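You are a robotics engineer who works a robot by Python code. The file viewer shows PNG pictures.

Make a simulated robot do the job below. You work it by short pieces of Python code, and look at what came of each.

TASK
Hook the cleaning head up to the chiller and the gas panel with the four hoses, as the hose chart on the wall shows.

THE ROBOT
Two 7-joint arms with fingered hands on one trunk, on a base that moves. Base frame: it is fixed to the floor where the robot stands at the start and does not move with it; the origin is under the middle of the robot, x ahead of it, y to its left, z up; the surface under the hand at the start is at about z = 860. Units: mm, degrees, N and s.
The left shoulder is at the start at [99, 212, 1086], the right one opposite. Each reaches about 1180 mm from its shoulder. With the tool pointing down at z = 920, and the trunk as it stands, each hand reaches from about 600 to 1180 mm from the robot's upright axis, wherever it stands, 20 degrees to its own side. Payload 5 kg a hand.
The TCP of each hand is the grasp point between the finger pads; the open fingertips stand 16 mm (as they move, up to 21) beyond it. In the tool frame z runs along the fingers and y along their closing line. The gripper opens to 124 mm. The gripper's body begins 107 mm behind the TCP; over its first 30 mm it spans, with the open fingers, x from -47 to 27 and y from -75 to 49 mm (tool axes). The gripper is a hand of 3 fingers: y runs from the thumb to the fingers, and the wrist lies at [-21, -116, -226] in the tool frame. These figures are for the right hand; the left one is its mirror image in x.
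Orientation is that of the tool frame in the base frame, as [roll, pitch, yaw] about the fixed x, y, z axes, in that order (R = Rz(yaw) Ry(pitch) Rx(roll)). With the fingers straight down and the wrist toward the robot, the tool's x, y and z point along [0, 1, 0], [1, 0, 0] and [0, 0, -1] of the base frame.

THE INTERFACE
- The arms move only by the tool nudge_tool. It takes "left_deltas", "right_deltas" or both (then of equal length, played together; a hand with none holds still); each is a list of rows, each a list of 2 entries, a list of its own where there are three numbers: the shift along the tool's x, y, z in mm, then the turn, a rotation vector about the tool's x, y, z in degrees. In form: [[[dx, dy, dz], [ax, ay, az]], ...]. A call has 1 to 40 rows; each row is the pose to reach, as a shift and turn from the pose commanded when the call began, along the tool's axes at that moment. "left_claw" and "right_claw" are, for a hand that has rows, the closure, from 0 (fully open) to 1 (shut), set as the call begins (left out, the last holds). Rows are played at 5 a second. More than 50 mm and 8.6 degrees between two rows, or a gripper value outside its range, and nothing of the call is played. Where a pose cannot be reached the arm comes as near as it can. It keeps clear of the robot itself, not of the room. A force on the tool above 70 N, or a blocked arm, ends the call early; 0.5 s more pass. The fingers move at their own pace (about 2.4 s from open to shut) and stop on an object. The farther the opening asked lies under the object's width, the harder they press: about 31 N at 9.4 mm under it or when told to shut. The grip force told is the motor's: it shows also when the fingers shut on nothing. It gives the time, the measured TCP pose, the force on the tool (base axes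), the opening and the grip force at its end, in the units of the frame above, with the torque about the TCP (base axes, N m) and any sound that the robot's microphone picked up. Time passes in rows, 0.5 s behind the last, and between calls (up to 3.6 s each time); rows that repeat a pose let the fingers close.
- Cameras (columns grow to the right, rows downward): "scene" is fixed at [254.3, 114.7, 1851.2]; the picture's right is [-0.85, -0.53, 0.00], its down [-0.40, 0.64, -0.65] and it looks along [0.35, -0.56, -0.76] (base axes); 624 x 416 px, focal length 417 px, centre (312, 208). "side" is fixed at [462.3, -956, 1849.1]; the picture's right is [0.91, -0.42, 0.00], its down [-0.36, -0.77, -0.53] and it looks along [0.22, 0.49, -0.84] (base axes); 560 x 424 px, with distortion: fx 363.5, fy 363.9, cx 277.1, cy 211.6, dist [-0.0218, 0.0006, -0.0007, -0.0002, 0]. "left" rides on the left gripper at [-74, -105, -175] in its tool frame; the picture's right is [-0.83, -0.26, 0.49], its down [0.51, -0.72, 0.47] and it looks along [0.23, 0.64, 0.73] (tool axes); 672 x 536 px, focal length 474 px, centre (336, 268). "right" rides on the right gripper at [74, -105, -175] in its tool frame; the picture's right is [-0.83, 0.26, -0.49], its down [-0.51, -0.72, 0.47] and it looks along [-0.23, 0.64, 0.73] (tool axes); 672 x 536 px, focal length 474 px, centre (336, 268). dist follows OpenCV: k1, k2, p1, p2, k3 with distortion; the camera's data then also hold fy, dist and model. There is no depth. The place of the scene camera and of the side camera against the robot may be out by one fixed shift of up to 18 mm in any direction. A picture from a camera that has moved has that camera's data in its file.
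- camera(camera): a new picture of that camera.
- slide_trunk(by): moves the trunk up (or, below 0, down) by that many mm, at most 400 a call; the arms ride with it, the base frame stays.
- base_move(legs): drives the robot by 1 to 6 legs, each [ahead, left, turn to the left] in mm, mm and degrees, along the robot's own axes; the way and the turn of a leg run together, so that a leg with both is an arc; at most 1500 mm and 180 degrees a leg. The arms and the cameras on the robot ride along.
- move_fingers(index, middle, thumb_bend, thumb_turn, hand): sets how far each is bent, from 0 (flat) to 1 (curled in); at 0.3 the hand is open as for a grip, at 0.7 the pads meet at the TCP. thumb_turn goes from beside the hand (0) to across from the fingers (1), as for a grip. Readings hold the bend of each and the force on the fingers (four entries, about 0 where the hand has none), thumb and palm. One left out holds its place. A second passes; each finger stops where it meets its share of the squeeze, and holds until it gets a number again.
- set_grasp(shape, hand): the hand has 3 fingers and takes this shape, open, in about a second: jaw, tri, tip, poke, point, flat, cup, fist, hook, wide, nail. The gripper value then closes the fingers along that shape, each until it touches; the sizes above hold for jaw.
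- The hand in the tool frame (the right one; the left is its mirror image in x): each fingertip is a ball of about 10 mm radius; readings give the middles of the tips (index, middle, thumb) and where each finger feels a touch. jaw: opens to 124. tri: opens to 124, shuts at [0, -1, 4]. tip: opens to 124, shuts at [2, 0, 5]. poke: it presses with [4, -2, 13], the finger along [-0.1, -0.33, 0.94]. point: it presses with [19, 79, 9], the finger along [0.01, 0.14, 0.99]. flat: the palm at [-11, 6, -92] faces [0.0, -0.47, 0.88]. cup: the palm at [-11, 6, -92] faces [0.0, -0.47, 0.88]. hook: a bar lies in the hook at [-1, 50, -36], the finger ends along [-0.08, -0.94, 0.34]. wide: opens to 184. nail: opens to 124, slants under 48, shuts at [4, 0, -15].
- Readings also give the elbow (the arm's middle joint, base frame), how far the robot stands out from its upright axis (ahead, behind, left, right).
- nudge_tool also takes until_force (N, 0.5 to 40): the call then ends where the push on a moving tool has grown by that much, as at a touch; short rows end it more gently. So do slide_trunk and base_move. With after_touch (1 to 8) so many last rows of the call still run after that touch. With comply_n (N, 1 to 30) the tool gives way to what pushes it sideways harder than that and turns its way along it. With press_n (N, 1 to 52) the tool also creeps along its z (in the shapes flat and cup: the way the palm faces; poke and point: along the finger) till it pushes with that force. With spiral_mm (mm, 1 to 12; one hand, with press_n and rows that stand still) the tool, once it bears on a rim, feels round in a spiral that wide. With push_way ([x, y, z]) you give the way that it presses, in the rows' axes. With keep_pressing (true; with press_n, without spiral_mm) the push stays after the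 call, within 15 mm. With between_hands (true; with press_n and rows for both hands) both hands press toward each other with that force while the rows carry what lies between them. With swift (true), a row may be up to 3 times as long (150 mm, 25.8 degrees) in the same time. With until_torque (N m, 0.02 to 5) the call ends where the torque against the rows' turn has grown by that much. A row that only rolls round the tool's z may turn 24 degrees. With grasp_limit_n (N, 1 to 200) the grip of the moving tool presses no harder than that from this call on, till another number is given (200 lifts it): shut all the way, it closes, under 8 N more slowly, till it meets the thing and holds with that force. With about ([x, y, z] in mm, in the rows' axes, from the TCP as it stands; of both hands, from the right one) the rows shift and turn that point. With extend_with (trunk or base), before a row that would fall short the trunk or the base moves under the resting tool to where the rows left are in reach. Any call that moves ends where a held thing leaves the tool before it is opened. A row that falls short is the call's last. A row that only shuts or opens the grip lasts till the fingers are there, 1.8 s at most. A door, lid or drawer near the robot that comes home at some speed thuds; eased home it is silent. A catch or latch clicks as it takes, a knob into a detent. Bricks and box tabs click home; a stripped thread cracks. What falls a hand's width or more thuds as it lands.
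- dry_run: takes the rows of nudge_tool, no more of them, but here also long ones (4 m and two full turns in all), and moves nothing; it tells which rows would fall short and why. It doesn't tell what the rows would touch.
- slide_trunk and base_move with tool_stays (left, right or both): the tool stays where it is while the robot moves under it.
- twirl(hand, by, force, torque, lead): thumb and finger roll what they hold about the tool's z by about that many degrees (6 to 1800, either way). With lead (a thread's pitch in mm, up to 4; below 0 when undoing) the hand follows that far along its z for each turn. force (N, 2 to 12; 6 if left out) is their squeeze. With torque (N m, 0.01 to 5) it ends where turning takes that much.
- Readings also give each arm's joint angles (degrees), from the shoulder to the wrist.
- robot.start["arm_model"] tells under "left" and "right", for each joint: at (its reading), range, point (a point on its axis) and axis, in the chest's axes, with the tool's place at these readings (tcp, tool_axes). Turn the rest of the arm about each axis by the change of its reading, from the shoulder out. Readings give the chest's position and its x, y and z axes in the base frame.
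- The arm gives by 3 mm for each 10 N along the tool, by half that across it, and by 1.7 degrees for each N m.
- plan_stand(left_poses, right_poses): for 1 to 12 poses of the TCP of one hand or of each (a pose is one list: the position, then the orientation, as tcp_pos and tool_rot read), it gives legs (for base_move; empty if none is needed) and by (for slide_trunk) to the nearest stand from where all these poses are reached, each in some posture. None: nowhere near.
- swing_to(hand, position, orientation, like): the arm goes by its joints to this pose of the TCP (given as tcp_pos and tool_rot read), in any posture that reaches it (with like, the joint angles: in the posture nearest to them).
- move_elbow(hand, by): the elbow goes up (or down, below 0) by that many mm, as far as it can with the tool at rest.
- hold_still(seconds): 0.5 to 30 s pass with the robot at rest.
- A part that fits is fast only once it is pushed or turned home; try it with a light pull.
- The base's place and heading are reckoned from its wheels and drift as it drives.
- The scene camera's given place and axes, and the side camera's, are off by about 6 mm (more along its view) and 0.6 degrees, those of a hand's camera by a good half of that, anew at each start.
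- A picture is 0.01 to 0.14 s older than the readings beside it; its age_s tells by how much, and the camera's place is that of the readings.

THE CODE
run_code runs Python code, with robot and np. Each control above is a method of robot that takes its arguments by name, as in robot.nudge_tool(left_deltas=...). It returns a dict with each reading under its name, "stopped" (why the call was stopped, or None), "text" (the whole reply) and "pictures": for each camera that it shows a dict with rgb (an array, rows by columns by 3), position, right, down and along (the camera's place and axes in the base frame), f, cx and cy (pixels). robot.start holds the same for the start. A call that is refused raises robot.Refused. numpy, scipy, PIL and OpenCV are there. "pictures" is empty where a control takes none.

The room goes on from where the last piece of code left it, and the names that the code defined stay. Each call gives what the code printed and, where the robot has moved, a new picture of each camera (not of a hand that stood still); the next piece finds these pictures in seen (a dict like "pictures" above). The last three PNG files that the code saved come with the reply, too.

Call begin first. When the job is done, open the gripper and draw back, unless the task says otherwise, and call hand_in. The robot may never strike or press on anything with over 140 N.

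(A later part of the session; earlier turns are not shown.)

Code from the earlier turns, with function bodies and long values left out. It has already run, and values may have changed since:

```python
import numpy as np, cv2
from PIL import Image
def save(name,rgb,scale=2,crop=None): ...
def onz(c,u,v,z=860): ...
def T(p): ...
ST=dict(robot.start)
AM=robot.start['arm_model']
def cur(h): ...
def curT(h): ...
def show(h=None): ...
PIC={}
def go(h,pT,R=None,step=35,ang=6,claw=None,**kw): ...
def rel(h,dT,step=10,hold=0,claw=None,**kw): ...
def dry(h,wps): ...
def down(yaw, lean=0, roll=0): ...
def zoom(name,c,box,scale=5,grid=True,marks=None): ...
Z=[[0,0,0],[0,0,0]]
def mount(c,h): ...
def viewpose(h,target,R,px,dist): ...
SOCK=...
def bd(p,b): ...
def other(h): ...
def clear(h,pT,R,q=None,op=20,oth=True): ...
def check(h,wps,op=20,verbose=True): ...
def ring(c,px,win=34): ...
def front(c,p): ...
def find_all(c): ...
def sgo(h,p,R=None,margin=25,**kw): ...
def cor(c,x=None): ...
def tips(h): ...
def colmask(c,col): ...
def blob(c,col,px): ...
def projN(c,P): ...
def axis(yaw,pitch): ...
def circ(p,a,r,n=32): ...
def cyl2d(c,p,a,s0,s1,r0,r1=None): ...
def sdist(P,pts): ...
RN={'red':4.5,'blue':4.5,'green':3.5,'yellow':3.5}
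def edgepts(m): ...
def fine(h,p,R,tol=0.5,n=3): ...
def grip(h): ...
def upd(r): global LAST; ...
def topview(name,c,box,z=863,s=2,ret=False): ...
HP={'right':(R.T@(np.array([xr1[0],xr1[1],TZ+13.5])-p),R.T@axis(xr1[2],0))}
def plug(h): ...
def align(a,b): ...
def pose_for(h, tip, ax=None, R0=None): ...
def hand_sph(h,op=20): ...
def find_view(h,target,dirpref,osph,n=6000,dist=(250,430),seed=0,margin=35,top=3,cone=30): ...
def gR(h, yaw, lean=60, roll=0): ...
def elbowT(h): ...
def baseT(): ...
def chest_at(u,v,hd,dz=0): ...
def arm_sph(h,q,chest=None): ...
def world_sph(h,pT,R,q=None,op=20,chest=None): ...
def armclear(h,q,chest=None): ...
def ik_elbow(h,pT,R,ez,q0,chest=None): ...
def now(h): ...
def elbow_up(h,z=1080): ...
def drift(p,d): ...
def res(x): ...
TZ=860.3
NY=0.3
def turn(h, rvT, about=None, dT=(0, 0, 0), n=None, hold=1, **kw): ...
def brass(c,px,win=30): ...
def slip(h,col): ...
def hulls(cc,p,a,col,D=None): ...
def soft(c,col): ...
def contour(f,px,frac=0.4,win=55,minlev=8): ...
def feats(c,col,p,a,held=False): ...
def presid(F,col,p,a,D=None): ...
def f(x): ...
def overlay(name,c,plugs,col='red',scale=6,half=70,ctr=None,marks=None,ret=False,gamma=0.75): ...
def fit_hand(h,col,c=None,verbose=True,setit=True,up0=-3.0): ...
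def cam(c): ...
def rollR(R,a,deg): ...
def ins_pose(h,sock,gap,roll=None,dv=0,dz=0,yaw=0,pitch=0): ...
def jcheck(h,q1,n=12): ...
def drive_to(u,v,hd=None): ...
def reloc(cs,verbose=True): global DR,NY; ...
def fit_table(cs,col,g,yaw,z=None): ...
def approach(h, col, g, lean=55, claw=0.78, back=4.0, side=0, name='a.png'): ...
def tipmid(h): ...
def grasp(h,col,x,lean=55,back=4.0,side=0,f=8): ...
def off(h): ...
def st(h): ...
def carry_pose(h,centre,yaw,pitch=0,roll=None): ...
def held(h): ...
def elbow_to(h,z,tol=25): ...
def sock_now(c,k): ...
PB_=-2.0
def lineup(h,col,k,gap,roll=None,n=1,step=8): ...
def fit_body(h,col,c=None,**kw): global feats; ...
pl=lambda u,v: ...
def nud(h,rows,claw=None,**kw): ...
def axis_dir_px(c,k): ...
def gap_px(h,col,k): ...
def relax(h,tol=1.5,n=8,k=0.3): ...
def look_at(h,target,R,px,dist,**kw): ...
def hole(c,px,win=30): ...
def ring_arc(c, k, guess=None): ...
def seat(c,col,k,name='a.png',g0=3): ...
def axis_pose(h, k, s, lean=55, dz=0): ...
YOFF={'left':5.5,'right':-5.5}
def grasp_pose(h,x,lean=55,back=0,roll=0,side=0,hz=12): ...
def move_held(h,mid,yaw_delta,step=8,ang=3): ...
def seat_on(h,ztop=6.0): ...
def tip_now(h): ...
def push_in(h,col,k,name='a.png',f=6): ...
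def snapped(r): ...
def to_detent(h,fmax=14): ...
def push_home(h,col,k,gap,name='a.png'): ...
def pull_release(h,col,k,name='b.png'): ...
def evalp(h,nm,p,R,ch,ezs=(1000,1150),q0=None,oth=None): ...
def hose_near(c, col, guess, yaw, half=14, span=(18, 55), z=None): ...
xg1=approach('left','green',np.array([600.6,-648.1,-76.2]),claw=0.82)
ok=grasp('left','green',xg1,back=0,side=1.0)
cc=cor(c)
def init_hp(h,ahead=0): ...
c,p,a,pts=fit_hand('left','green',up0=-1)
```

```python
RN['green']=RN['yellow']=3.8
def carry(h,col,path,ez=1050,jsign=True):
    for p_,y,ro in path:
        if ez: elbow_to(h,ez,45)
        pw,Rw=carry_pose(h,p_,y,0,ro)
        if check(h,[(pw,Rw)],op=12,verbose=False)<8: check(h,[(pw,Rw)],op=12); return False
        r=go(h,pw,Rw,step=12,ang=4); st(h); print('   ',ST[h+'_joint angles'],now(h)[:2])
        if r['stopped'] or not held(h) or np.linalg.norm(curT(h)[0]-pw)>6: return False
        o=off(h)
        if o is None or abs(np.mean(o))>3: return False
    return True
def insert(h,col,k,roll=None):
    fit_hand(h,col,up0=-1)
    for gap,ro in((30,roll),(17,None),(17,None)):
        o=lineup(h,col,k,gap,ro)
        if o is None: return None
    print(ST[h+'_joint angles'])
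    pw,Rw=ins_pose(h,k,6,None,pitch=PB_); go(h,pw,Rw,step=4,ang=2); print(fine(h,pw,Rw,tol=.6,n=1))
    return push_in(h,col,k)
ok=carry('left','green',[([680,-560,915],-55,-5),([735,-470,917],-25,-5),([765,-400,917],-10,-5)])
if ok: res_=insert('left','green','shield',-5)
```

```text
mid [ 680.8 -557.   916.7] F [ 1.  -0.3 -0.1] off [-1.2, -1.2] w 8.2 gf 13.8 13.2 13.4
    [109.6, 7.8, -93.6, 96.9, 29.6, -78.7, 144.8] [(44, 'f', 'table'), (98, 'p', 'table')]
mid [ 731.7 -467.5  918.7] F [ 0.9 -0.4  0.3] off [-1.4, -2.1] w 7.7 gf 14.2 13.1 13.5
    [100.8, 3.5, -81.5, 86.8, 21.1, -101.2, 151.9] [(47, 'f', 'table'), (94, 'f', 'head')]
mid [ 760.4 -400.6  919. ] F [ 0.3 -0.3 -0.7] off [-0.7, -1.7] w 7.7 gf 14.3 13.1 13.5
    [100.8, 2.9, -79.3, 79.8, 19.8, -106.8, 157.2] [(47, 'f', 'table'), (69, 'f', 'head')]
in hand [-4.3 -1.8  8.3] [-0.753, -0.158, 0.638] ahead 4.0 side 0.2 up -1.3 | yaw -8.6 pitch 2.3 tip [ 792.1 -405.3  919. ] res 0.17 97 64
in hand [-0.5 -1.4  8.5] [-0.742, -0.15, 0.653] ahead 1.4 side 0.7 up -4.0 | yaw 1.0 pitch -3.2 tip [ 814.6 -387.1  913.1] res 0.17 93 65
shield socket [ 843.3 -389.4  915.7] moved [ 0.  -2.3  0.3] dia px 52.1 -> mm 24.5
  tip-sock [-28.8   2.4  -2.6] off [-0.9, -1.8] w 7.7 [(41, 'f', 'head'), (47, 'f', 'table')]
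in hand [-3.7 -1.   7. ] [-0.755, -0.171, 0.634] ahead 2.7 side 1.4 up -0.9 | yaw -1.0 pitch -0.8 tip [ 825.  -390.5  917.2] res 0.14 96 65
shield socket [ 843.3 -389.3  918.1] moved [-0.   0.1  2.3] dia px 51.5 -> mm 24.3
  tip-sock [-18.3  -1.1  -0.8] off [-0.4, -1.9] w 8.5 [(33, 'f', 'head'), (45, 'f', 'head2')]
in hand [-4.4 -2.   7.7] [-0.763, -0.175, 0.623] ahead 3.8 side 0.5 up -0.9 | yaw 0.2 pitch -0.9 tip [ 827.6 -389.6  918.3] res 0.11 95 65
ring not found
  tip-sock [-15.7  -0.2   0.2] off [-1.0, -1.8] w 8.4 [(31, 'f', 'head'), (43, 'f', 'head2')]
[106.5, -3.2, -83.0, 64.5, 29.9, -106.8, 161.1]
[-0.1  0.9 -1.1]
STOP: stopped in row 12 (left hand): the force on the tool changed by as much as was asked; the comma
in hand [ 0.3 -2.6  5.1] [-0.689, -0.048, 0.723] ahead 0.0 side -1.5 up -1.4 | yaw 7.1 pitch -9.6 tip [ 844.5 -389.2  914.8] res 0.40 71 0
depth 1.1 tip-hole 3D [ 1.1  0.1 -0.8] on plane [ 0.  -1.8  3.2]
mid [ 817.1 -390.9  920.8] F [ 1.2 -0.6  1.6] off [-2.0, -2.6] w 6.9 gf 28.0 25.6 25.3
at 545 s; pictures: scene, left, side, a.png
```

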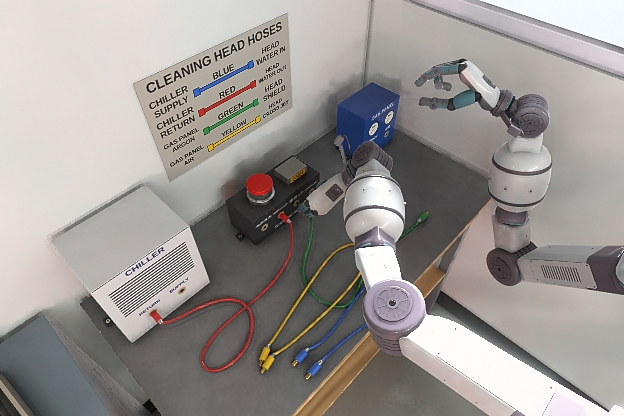

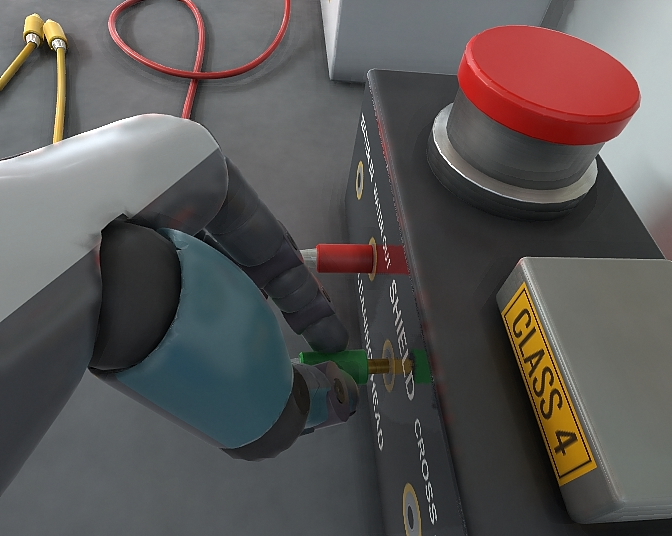

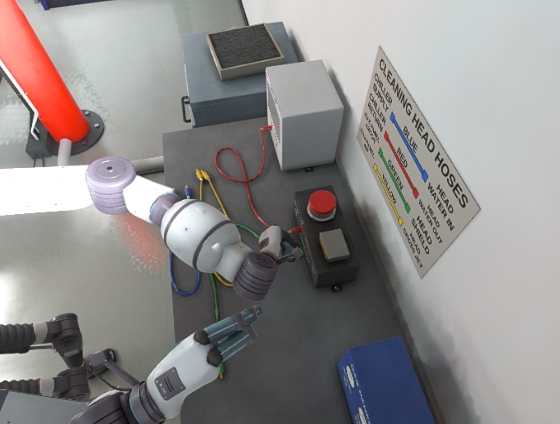

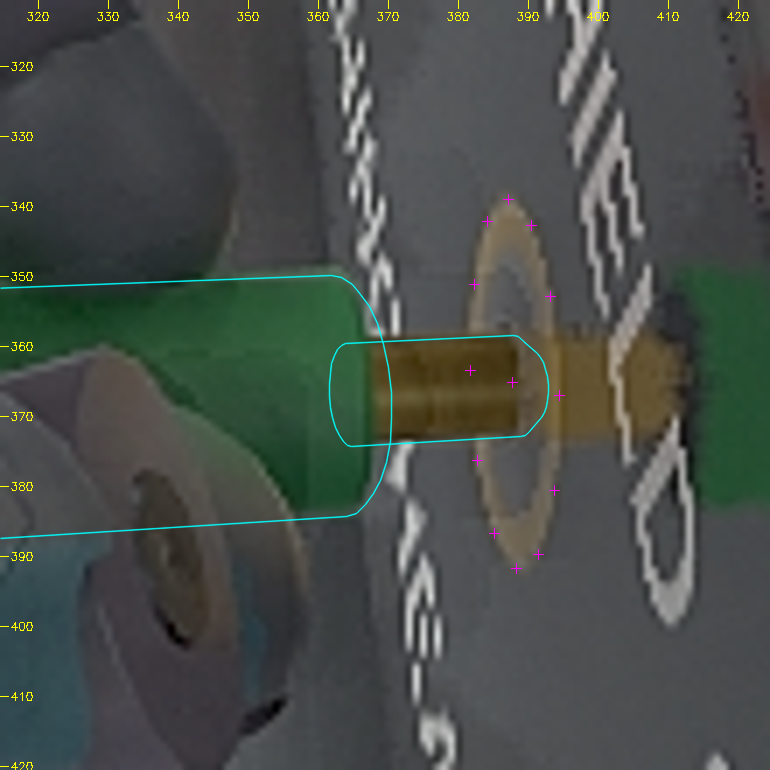

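```python
SOCK['shield'][2]=916.0
to_detent('left',12)
c=cam('left'); x=seat(c,'green','shield','c.png'); print(tips('left'))
```

```text
mid [ 823.9 -388.9  921.7] F [-13.9  -1.2  -1. ] off [-2.9, -4.2] w 6.4 gf 31.1 27.5 27.3
shield gap 4.5 tilt -1.7 res 1.55 [ 843.3 -389.6  916.6]
[[ 823.7 -375.7  921. ]
 [ 769.5 -396.8  974.9]
 [ 824.  -402.1  922.5]]
at 549 s; pictures: scene, left, side, c.png
```

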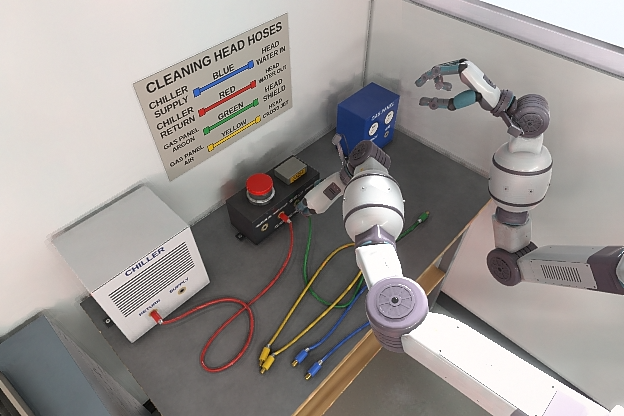

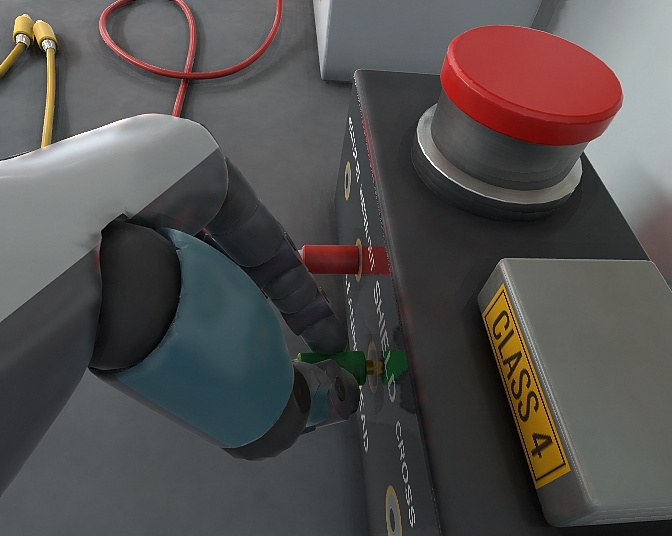

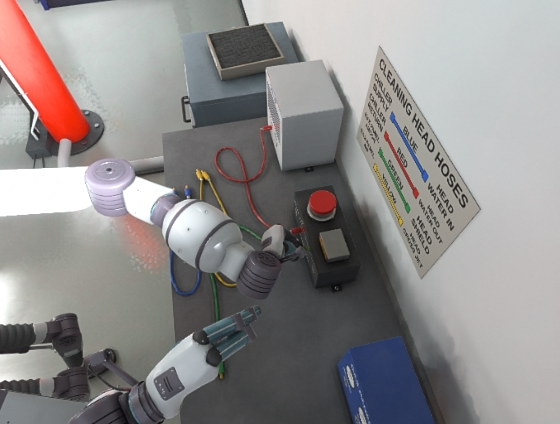

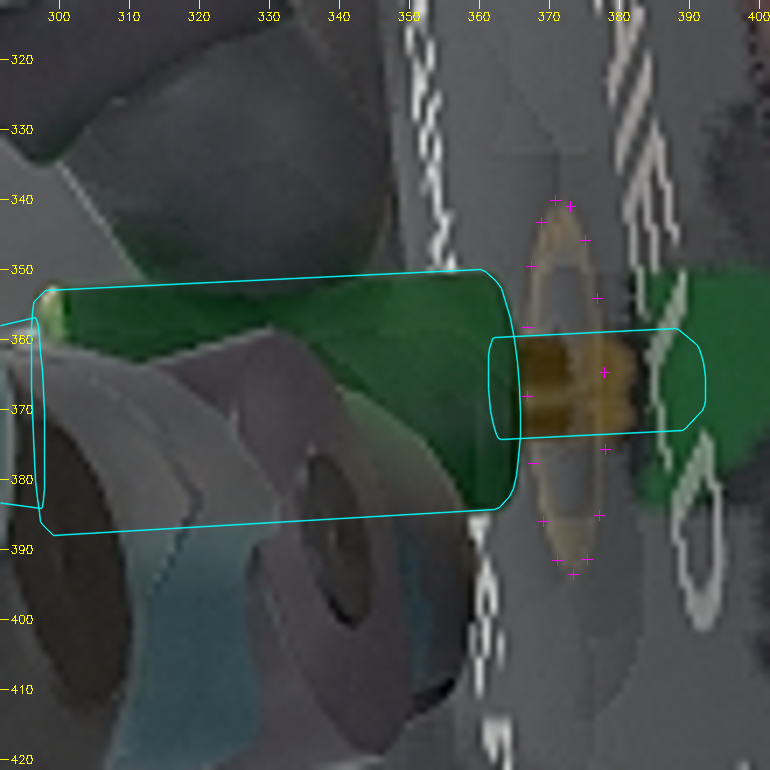

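```python
sn=push_home('left','green','shield',x[0])
if sn: pull_release('left','green','shield')
```

```text
relaxed [-0.9 -0.3 -0.5]
mid [ 801.9 -389.9  919. ] F [-1.7  0.6  0. ] off [-2.7, -4.6] w 2.5 gf 4.9 4.3 2.6
relaxed [-1.7  0.6  0. ]
mid [ 802.7 -391.3  918.1] F [-4.2  2.1 -0.1] off [-3.2, -4.2] w 2.5 gf 4.8 5.8 2.4
mid [ 804.  -389.9  919.9] F [-7.4  0.8  1.4] off [-3.0, -5.0] w 2.5 gf 5.5 6.9 3.2
mid [ 803.4 -388.9  920.5] F [-12.7   1.1   0.4] off [-4.0, -4.2] w 2.5 gf 5.2 9.7 3.3
mid [ 803.9 -388.2  920.2] F [-15.6   1.5   1.1] off [-2.3, -2.9] w 2.3 gf 5.3 12.4 3.0
  >> heard: snap
mid [ 808.6 -388.4  921. ] F [-10.8   2.   -0.1] off [-1.8, -3.7] w 2.3 gf 4.9 11.2 2.9
mid [ 810.3 -387.7  921.6] F [-15.8   2.3   1.5] off [-2.0, -4.4] w 2.3 gf 5.1 13.0 4.2
mid [ 810.9 -387.7  921.8] F [-19.4   2.1   1.1] off [-1.7, -3.5] w 2.6 gf 5.0 14.6 4.5
mid [ 812.  -387.7  919.9] F [-17.9   1.6   5. ] off [-4.0, -2.3] w 2.6 gf 4.8 10.7 9.1
mid [ 812.8 -388.4  923.2] F [-16.7   1.    3.3] off [-4.8, -3.8] w 2.2 gf 4.6 7.6 12.2
mid [ 814.2 -389.5  923.1] F [-19.4   1.1   5.5] off [-4.1, -3.5] w 2.2 gf 5.1 7.3 14.1
mid [ 825.8 -389.7  926.8] F [-6.9 -0.   7.2] off [-7.1, -6.1] w 2.2 gf 5.0 6.8 5.7
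relaxed [-1.   0.7  1.5]
shield gap -8.6 tilt -0.8 res 1.45 [ 843.3 -388.9  915.1]
snapped True
mid [ 819.9 -388.5  929.1] F [ 0.3 -0.8  1.6] off None w 0.1 gf 4.8 0.0 0.1
shield gap -5.7 tilt -1.7 res 2.88 [ 843.3 -388.4  913.6]
relaxed [ 0.3 -0.8  1.6]
at 575 s; pictures: scene, left, side, a.png, b.png
```

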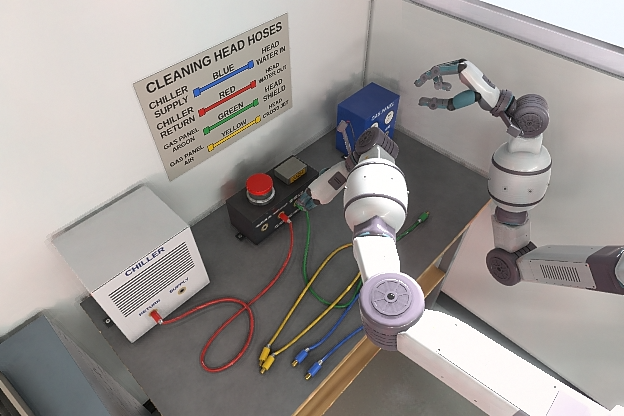

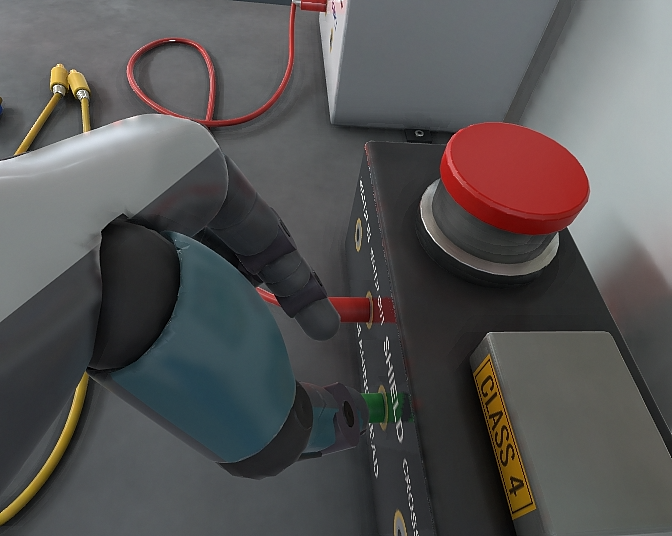

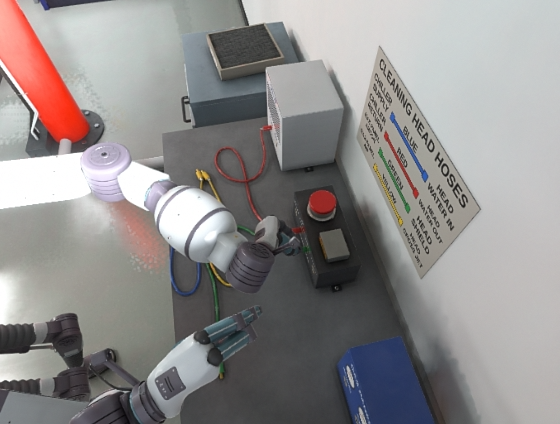

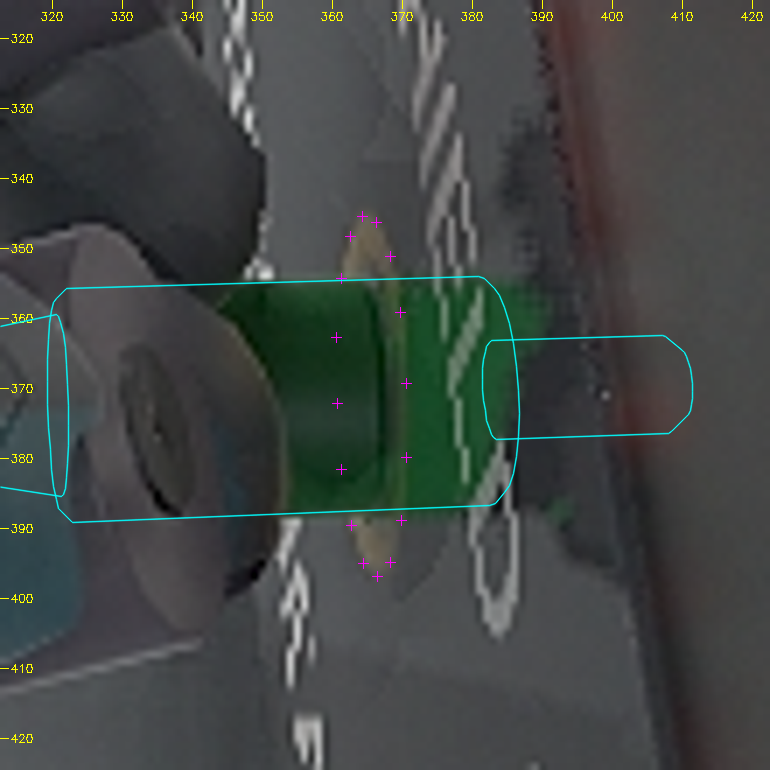

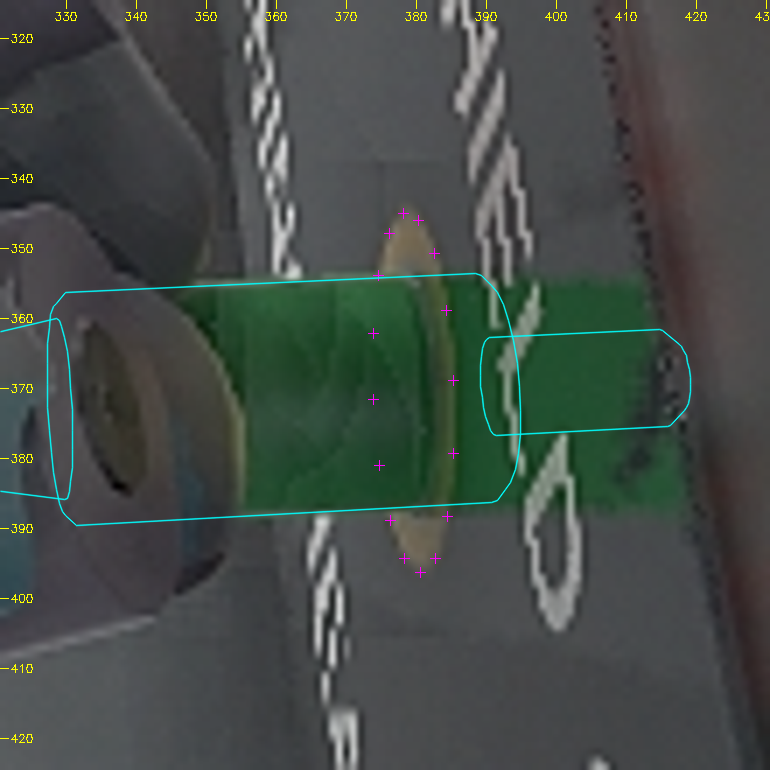

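```python
def push_home(h,col,k,gap,name='a.png',zc=None):
    ax=axis(NY,0)
    relax(h,2,5); m=tipmid(h)
    nud(h,[Z]*4,claw=0.82,grasp_limit_n=31)
    m2=tipmid(h); tgt=m+ax*((SOCK[k]-m)@ax-gap-36.5); tgt[2]=zc or 914.0
    rel(h,tgt-m2,step=3,hold=1); e=tgt-tipmid(h)
    if np.linalg.norm(e)>1.2: rel(h,e,step=3,hold=1)
    nud(h,[Z]*6,claw=1.0,grasp_limit_n=31); st(h); relax(h,2.5,3)
    sn=0
    for i in range(14):
        F=T(ST[h+'_contact_force'])
        r=rel(h,ax*2.5+np.array([0,F[1],min(F[2],0)])*0.15,step=1.3,hold=0); st(h)
        F=T(ST[h+'_contact_force']); o=off(h)
        if snapped(r) or sn: sn+=1
        if (sn and F@ax<-15) or sn>2 or F@ax<-45 or o is None or max(np.abs(o))>6: break
    relax(h,2,7)
    c=cam(h); zoom(name,c,(290,310,430,430) if h=='left' else (242,310,382,430),6); print('snapped',sn>0); return sn>0
def pull_release(h,col,k,name='b.png'):
    ax=axis(NY,0); m0=tipmid(h)
    for i in range(7):
        rel(h,-ax*1.2,step=1.2,hold=0)
        if T(ST[h+'_contact_force'])@ax>6: break
    st(h); print('moved',tipmid(h)-m0); c=cam(h); zoom(name,c,(290,310,430,430) if h=='left' else (242,310,382,430),6)
    relax(h,2,3); nud(h,[Z]*5,claw=0.78)
    rel(h,[-10,0,45],step=8)
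nud('left',[Z]*3,claw=0.82)
m=tipmid('left'); rel('left',[821-m[0],-388.8-m[1],0],step=4)
m=tipmid('left'); r=rel('left',[0,0,915-m[2]],step=3,until_force=3); print(tipmid('left'))
nud('left',[Z]*5,claw=1.0,grasp_limit_n=20); st('left'); relax('left',1.5,3)
pull_release('left','green','shield')
```

```text
[ 821.2 -389.2  914.1]
mid [ 821.9 -388.7  913.8] F [ 0.8  1.5 -0.3] off [1.4, -0.0] w 9.1 gf 20.0 19.6 17.6
relaxed [-0.2  0.3  0.3]
mid [ 819.5 -390.2  916.5] F [8.6 0.7 1. ] off [0.2, -1.1] w 8.8 gf 20.3 19.6 19.2
moved [-2.3 -1.5  2.7]
relaxed [ 0.8  1.  -1.6]
at 593 s; pictures: scene, left, side, b.png
```

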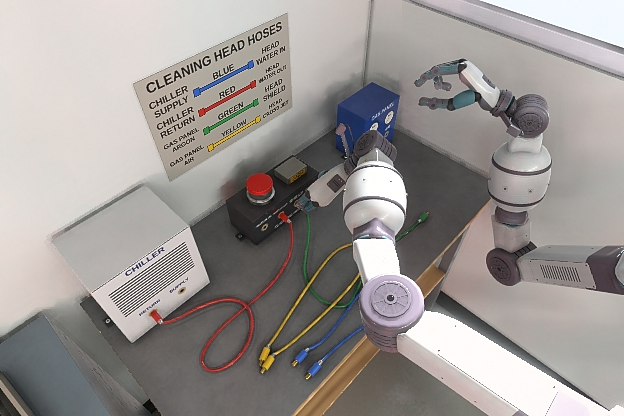

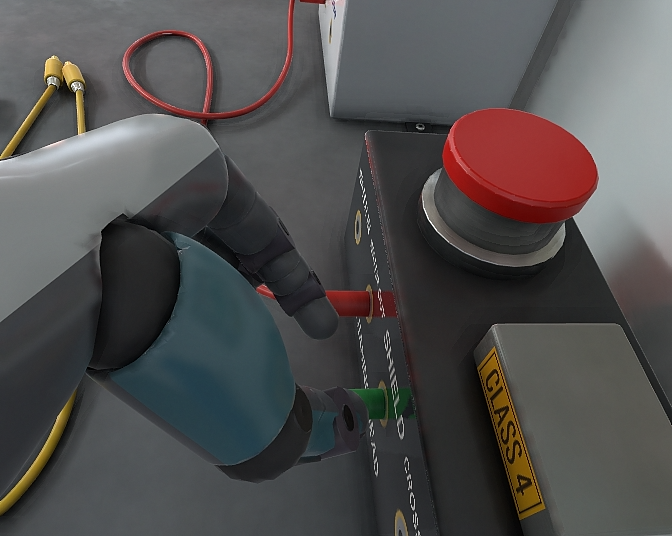

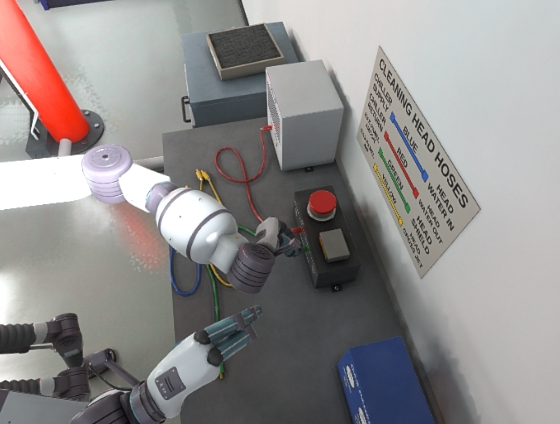

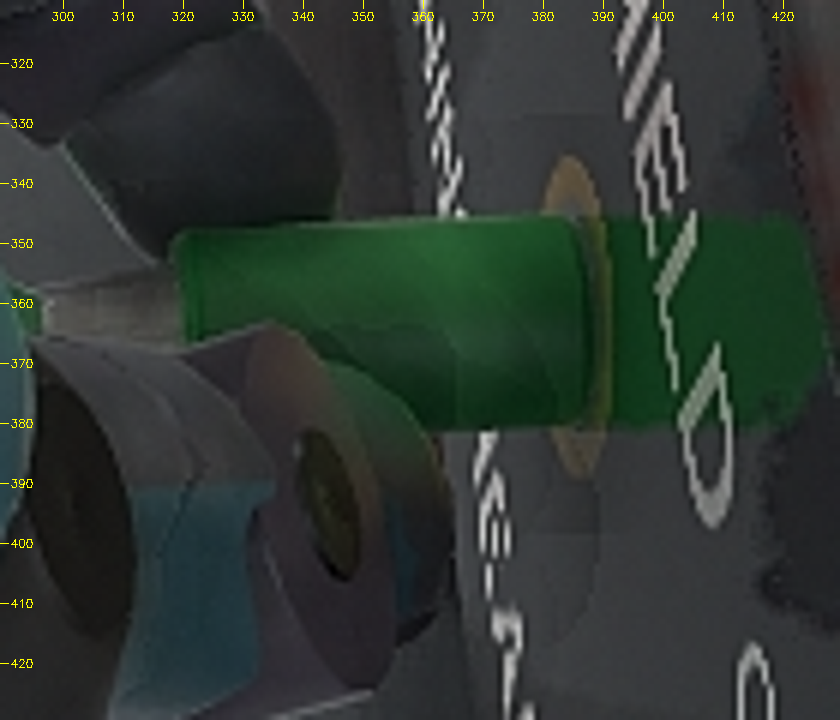

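```python
sgo('left',[720,-400,1030],gR('left',-30,30),margin=15)
sgo('left',[620,-100,1150],gR('left',-60,15),margin=15); upd(robot.hold_still(seconds=.5))
a1=topview('',cam('scene'),(430,880,-900,230),863,1.25,ret=True); a2=topview('',cam('side'),(430,880,-900,230),863,1.25,ret=True)
save('a.png',np.vstack([a1,a2]),1)
S2=PIC['scene']
for px in ((440,304),(480,332),(530,368)): print(T(onz(S2,*px,0)))
```

```text
[ 470.7 -967.8    0. ]
[ 257.2 -977.     0. ]
[  14.6 -983.3    0. ]
at 598 s; pictures: scene, left, side, a.png
```

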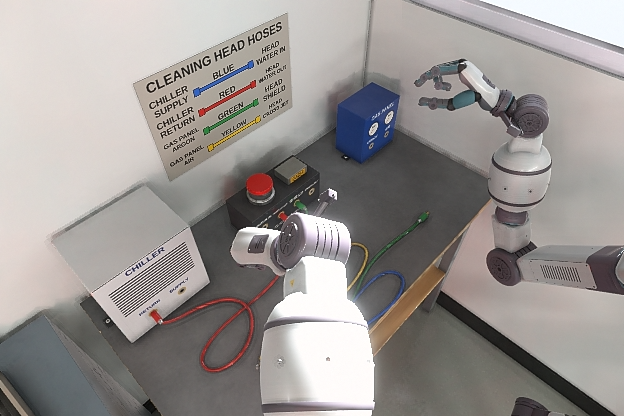

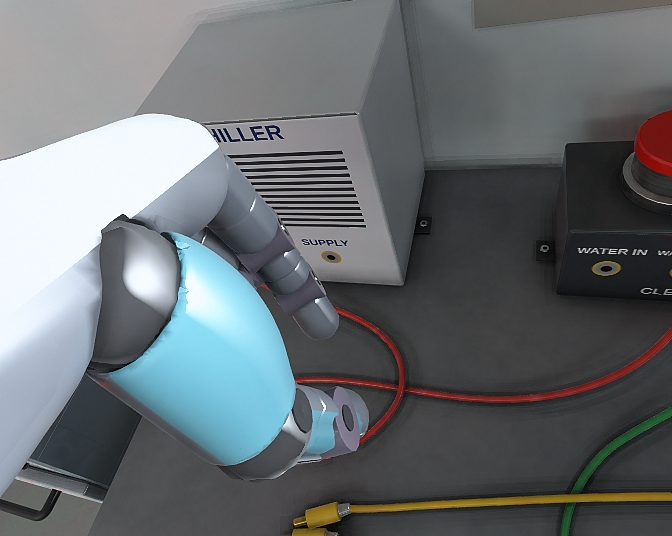

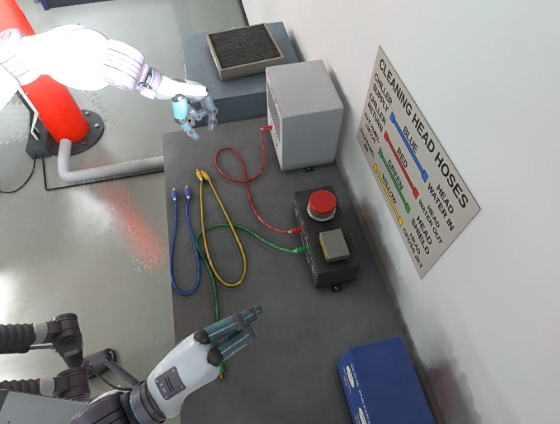

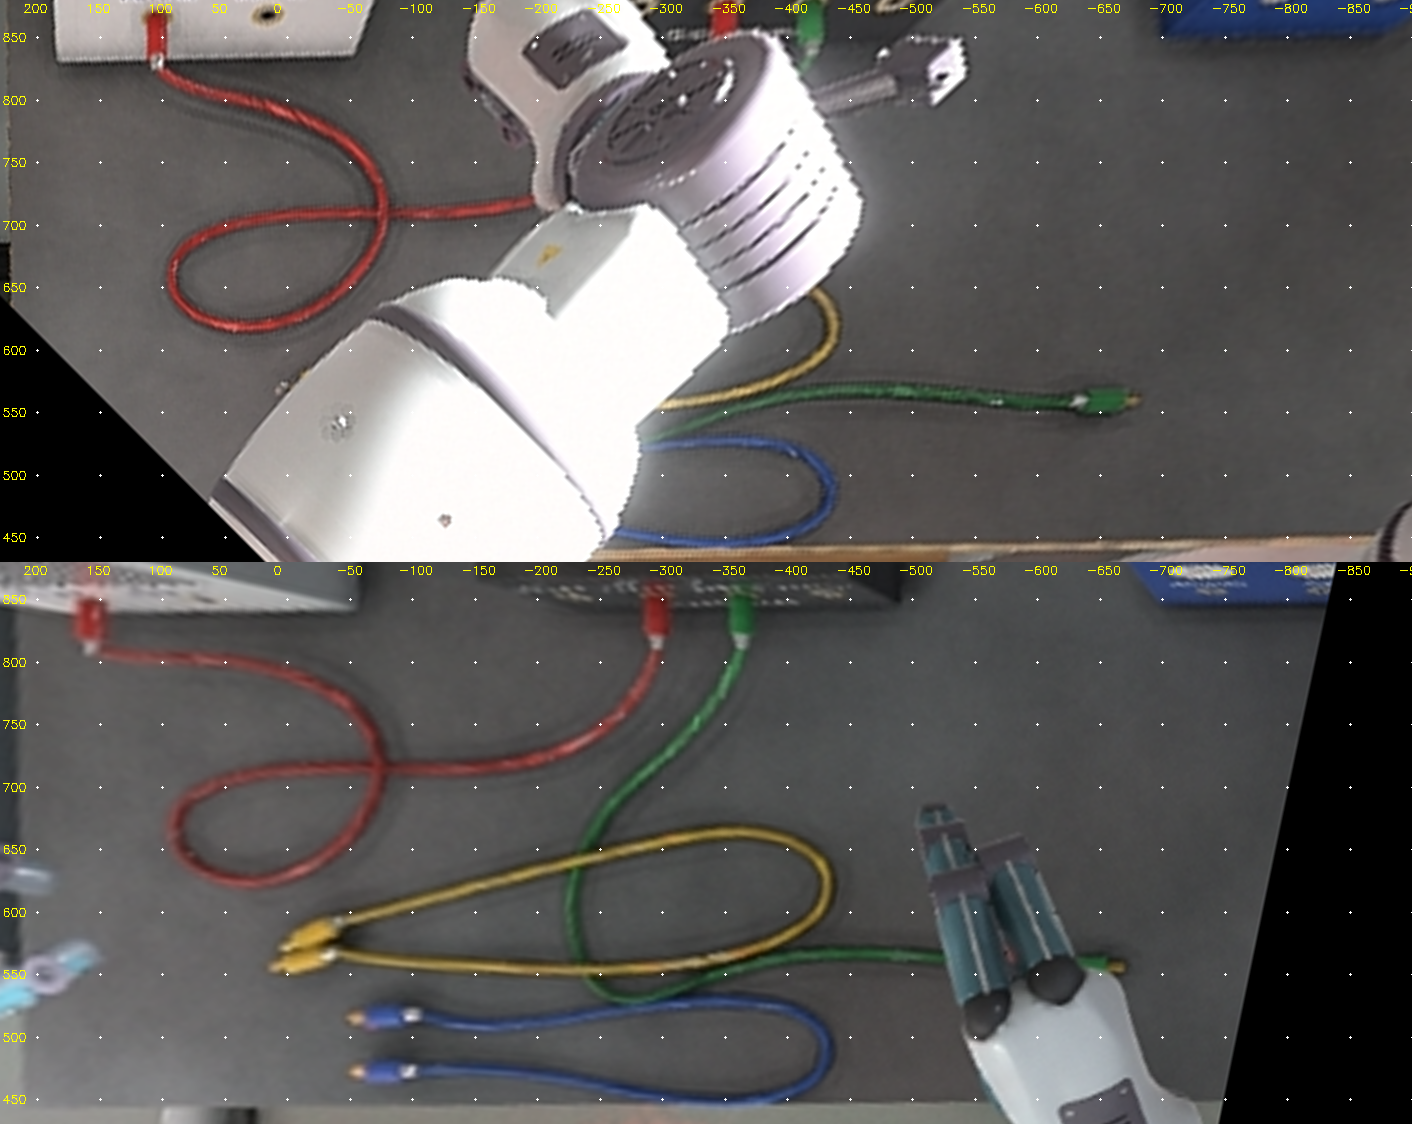

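```python
import inspect
cs={k:cam(k) for k in ('scene','side','left','right')}
a=np.hstack([cv2.resize(np.asarray(cs['scene']['rgb']),None,fx=1.5,fy=1.5)[:624],cv2.resize(np.asarray(cs['side']['rgb']),None,fx=1.5,fy=1.5)[:624]])
Image.fromarray(a).save('a.png')
Image.fromarray(np.hstack([cs['left']['rgb'],cs['right']['rgb']])).save('b.png')
topview('c.png',cs['scene'],(430,900,-950,220),s=1.3)
show()
```

```text
left T [ 618.3  -98.4 1148.9] rpyT [-179.5   15.2  120.2] F [-0.9 -0.  -0.3] w 28.6 gf 0.1 q [126.9  50.  -79.7 105.8  67.1 -80.4  78.5] elb [ 148.9  185.6 1249.4]
right T [ 656.1 -652.9 1260.9] rpyT [114.7 -18.3 113.3] F [ 0.5  0.5 -1.3] w 28.2 gf 0.0 q [ 60.7  16.1  25.7 129.9  39.7 -66.3   8.2] elb [ 281.8 -722.2  827.8]
at 598 s; pictures: a.png, b.png, c.png
```

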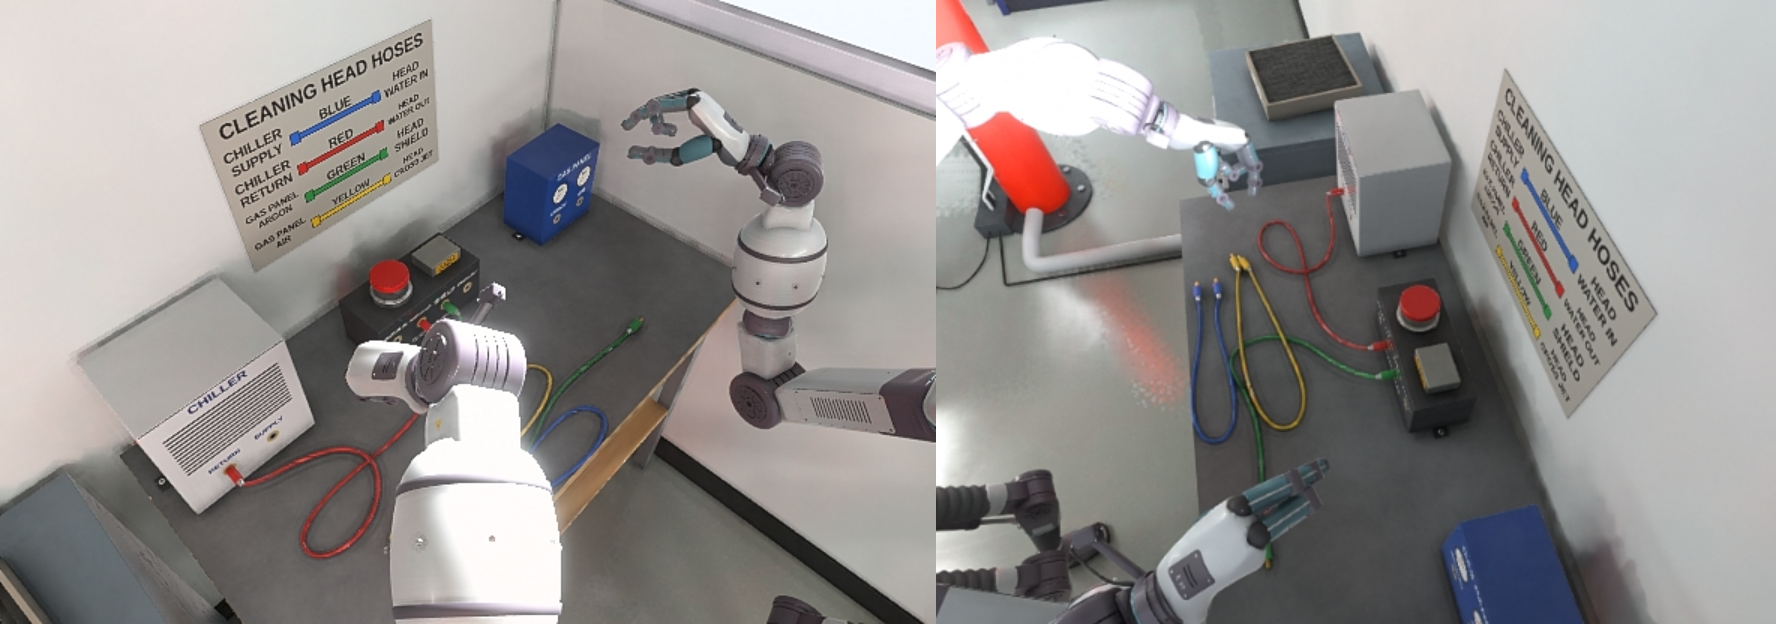

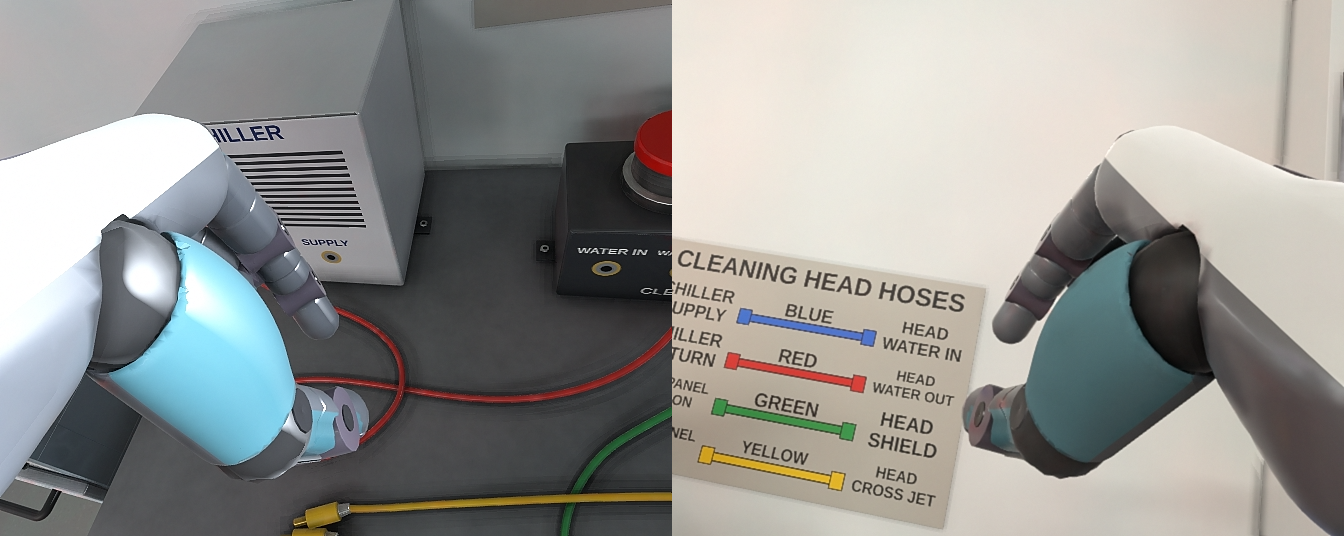

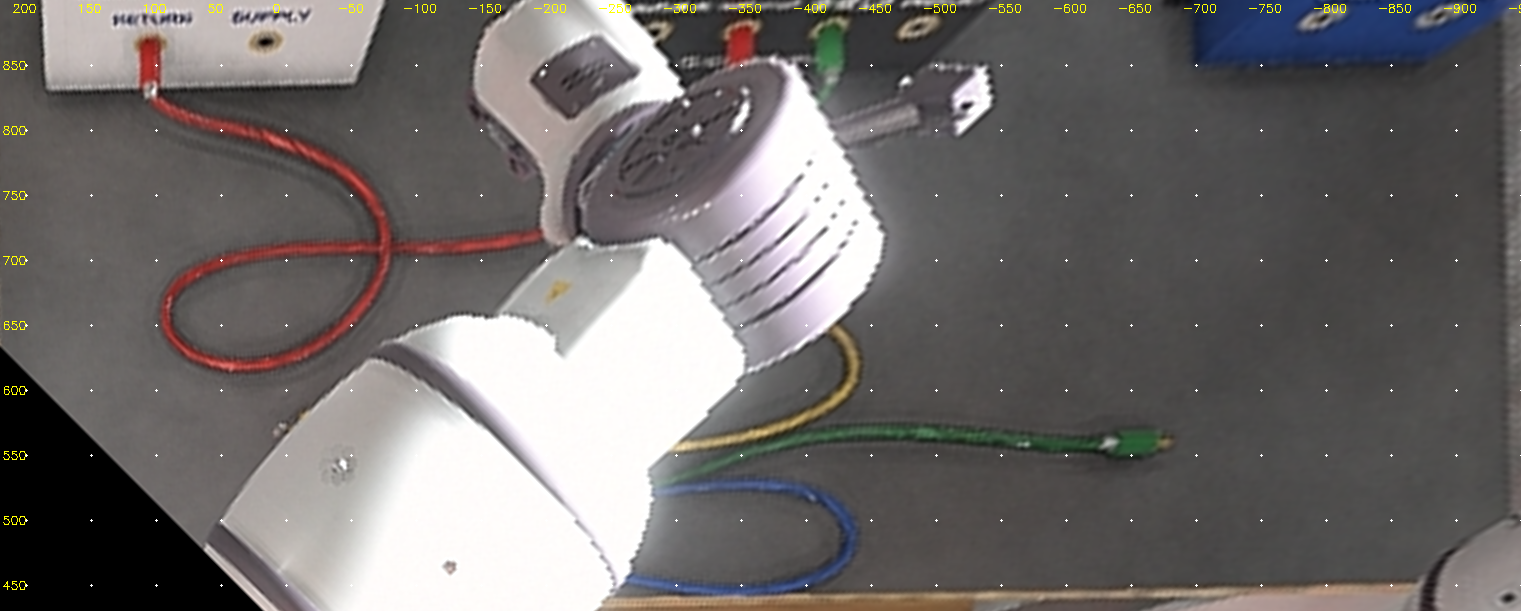

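```python
print(AM['left']['range']); print(AM['right']['range']); print(baseT(), T(ST['chest position']))
h='left'
init_hp('left')
def poseroll(h,centre,yaw,roll,lean=55):
    R=gR(h,yaw+YOFF[h],lean); a=axis(yaw,0); R=rollR(R,a,roll)
    ft=np.array(ST[h+'_fingertips']); return np.array(centre,float)-R@((ft[0]+ft[2])/2),R
for (u,v,hd) in ((-129,-448,12.9),(-129,-490,0),(-100,-480,-20)):
    ch=chest_at(u,v,hd); print('base',u,v,hd)
    for ro in (0,-25,-45,-60):
        p,R=poseroll('left',SOCK['argon']-[18,0,0],0.4,ro)
        evalp('left','roll%d y%s'%(ro,np.round(R[:,1],2)),p,R,ch,ezs=(1150,1300))
```

```text
[[-66.0, 170.0], [-23.0, 147.0], [-147.0, 147.0], [2.0, 144.0], [-164.0, 164.0], [-115.0, 115.0], [-172.0, 172.0]]
[[-66.0, 170.0], [-23.0, 147.0], [-147.0, 147.0], [2.0, 144.0], [-164.0, 164.0], [-115.0, 115.0], [-172.0, 172.0]]
(np.float64(-129.24463414712218), np.float64(-447.954768413259), 12.9) [ -67.6 -433.  1212. ]
base -129 -448 12.9
  roll0 y[-0.1  1.   0. ] 1150 e128.6 [103. -23. -90.  55.  14. -94. 171.] [ 349. -346. 1078.] (-3, 'w', 'rwall') None
  roll0 y[-0.1  1.   0. ] 1300 e128.6 [103. -23. -90.  55.  14. -94. 171.] [ 349. -346. 1079.] (-3, 'w', 'rwall') None
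  roll-25 y[-0.1  0.9 -0.4] 1150 e96.8 [ 97. -23. -73.  53.  13. -86. 172.] [ 338. -347. 1046.] (58, 'w', 'rwall') None
  roll-25 y[-0.1  0.9 -0.4] 1300 e96.8 [ 97. -23. -73.  53.  14. -86. 172.] [ 339. -347. 1047.] (58, 'w', 'rwall') None
  roll-45 y[-0.1  0.7 -0.7] 1150 e79.2 [ 91. -23. -60.  54.  14. -78. 172.] [ 326. -347. 1014.] (49, 'p', 'table') None
  roll-45 y[-0.1  0.7 -0.7] 1300 e79.2 [ 92. -23. -60.  54.  14. -78. 172.] [ 326. -347. 1015.] (49, 'p', 'table') None
  roll-60 y[-0.1  0.5 -0.9] 1150 e68.8 [ 87. -23. -52.  54.  16. -72. 172.] [ 314. -347.  990.] (37, 'p', 'table') None
  roll-60 y[-0.1  0.5 -0.9] 1300 e68.8 [ 88. -23. -52.  54.  17. -72. 172.] [ 315. -346.  991.] (37, 'p', 'table') None
base -129 -490 0
  roll0 y[-0.1  1.   0. ] 1150 e26.3 [106. -23. -91.  35.  18. -98. 172.] [ 365. -497. 1098.] (-3, 'w', 'rwall') None
  roll0 y[-0.1  1.   0. ] 1300 e26.3 [106. -23. -91.  35.  19. -98. 172.] [ 366. -497. 1099.] (-3, 'w', 'rwall') None
  roll-25 y[-0.1  0.9 -0.4] 1150 e0.5 [ 95. -23. -54.  41.  -6. -93. 172.] [ 351. -488. 1038.] (58, 'w', 'rwall') None
  roll-25 y[-0.1  0.9 -0.4] 1300 e1.2 [ 95. -23. -54.  41.  -6. -93. 172.] [ 351. -489. 1040.] (58, 'w', 'rwall') None
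  roll-45 y[-0.1  0.7 -0.7] 1150 e0.7 [ 85. -21. -38.  55. -10. -88. 172.] [ 330. -467.  976.] (49, 'p', 'table') None
  roll-45 y[-0.1  0.7 -0.7] 1300 e1.2 [ 85. -21. -38.  55. -10. -88. 172.] [ 330. -467.  977.] (49, 'p', 'table') None
  roll-60 y[-0.1  0.5 -0.9] 1150 e0.7 [ 79. -21. -29.  62.  -8. -82. 172.] [ 308. -463.  940.] (37, 'p', 'table') None
  roll-60 y[-0.1  0.5 -0.9] 1300 e1.2 [ 79. -21. -29.  62.  -8. -82. 172.] [ 308. -464.  940.] (37, 'p', 'table') None
base -100 -480 -20
  roll0 y[-0.1  1.   0. ] 1150 e1.3 [  90.   -1.  -55.   57.  -18. -115.  160.] [ 434. -492.  984.] (-3, 'w', 'rwall') None
  roll0 y[-0.1  1.   0. ] 1300 e2.8 [  91.   -1.  -57.   56.  -16. -115.  161.] [ 438. -491.  989.] (-3, 'w', 'rwall') None
  roll-25 y[-0.1  0.9 -0.4] 1150 e0.6 [  86.    3.  -46.   70.   -8. -110.  172.] [ 435. -447.  954.] (28, 'elbow', 'table') None
  roll-25 y[-0.1  0.9 -0.4] 1300 e1.1 [  86.    3.  -46.   70.   -8. -110.  172.] [ 435. -447.  954.] (29, 'elbow', 'table') None
  roll-45 y[-0.1  0.7 -0.7] 1150 e0.7 [  77.   -0.  -29.   79.  -11. -101.  172.] [ 389. -452.  897.] (1, 'elbow', 'table') None
  roll-45 y[-0.1  0.7 -0.7] 1300 e1.1 [  77.   -0.  -29.   79.  -11. -101.  172.] [ 390. -452.  897.] (0, 'elbow', 'table') None
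  roll-60 y[-0.1  0.5 -0.9] 1150 e0.7 [ 71.  -4. -18.  85. -10. -94. 172.] [ 353. -462.  865.] (-20, 'fore', 'table') None
  roll-60 y[-0.1  0.5 -0.9] 1300 e1.0 [ 71.  -4. -18.  85. -10. -94. 172.] [ 353. -462.  865.] (-19, 'fore', 'table') None
at 598 s; pictures: none, as the robot has not moved
```

```python
ch=None
so=world_sph('right',*curT('right'),ST['right_joint angles'],28)
for nm,x,ln in (('pick',[556,-651,-91],55),('pick30',[556,-651,-91],30),('mid',[620,-620,-45],55),('put',[660,-540,5],55),('put30',[660,-540,5],30),('put2',[680,-580,0],40)):
    p,R=grasp_pose('left',np.array(x,float),ln,4); evalp('left',nm,p,R,ch,ezs=(1150,),oth=so)
print('right')
q0=np.array([100,20,60,80,-20,-80,-140.])
for nm,x,z in (('pick',[660,-540,5],0),('pick2',[680,-580,0],0),('seat',[620,-435,15],6),('argon',[828,-745,0],43),('air',[828,-830,0],43),('cross',[825,-452,0],43)):
    p,R=grasp_pose('right',np.array(x,float),55,4); evalp('right',nm,p+[0,0,z],R,ch,ezs=(1050,1150),q0=q0)
```

```text
pick 1150 e0.0 [ 115.   12. -112.  106.    7.  -38.  157.] [ 347.  -51. 1150.] (35, 'p', 'table') (102, 'cam', 'fore')
  pick30 1150 e0.0 [ 115.    7. -102.  104.   37.  -58.  118.] [ 361.  -94. 1150.] (68, 'p', 'table') (32, 'cam', 'fore')
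  mid 1150 e0.2 [ 109.   -0. -107.  101.   13.  -88.  172.] [ 366. -152. 1104.] (35, 'p', 'table') (40, 'w', 'fore')
  put 1150 e0.7 [  69.  -20.  -61.   75.  -42. -115.  147.] [ 226. -346.  871.] (10, 'fore', 'table') (-9, 'w', 'fore')
  put30 1150 e18.8 [ 110.  -15.  -96.   66.   49. -115.  172.] [ 371. -279. 1119.] (68, 'p', 'table') (37, 'w', 'fore')
  put2 1150 e6.0 [ 104.  -18.  -93.   66.   31. -115.  172.] [ 358. -302. 1076.] (59, 'p', 'table') (6, 'w', 'fore')
right
  pick 1050 e0.2 [ 40. -23.   3. 116. -66. -72. 103.] [  67. -429.  775.] (35, 'p', 'table') None
  pick 1150 e0.3 [ 40. -23.   3. 116. -66. -72. 103.] [  67. -429.  775.] (35, 'p', 'table') None
  pick2 1050 e0.3 [ 44. -23.   8. 113. -68. -71. 105.] [  95. -426.  782.] (17, 'fore', 'table') None
  pick2 1150 e0.4 [ 44. -23.   8. 113. -68. -71. 105.] [  95. -426.  782.] (17, 'fore', 'table') None
  seat 1050 e0.2 [ 35. -23.  -9. 118. -65. -74. 102.] [  24. -432.  768.] (41, 'p', 'table') None
  seat 1150 e0.2 [ 35. -23.  -9. 118. -65. -74. 102.] [  24. -432.  768.] (41, 'p', 'table') None
  argon 1050 e0.4 [ 72. -23.  43.  97. -63. -52.  85.] [ 272. -404.  885.] (3, 'fore', 'table') None
  argon 1150 e0.7 [ 72. -23.  43.  97. -63. -52.  85.] [ 272. -404.  885.] (4, 'fore', 'table') None
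  air 1050 e0.5 [ 82. -23.  60.  97. -57. -42.  68.] [ 320. -399.  939.] (36, 'fore', 'table') None
  air 1150 e0.9 [ 82. -23.  61.  97. -57. -42.  68.] [ 321. -399.  939.] (36, 'fore', 'table') None
  cross 1050 e0.4 [ 65. -23.   7.  84. -75. -77. 117.] [ 230. -394.  859.] (-1, 'fore', 'table') None
  cross 1150 e0.6 [ 65. -23.   7.  84. -75. -77. 117.] [ 231. -394.  860.] (-1, 'fore', 'table') None
at 598 s; pictures: none, as the robot has not moved
```

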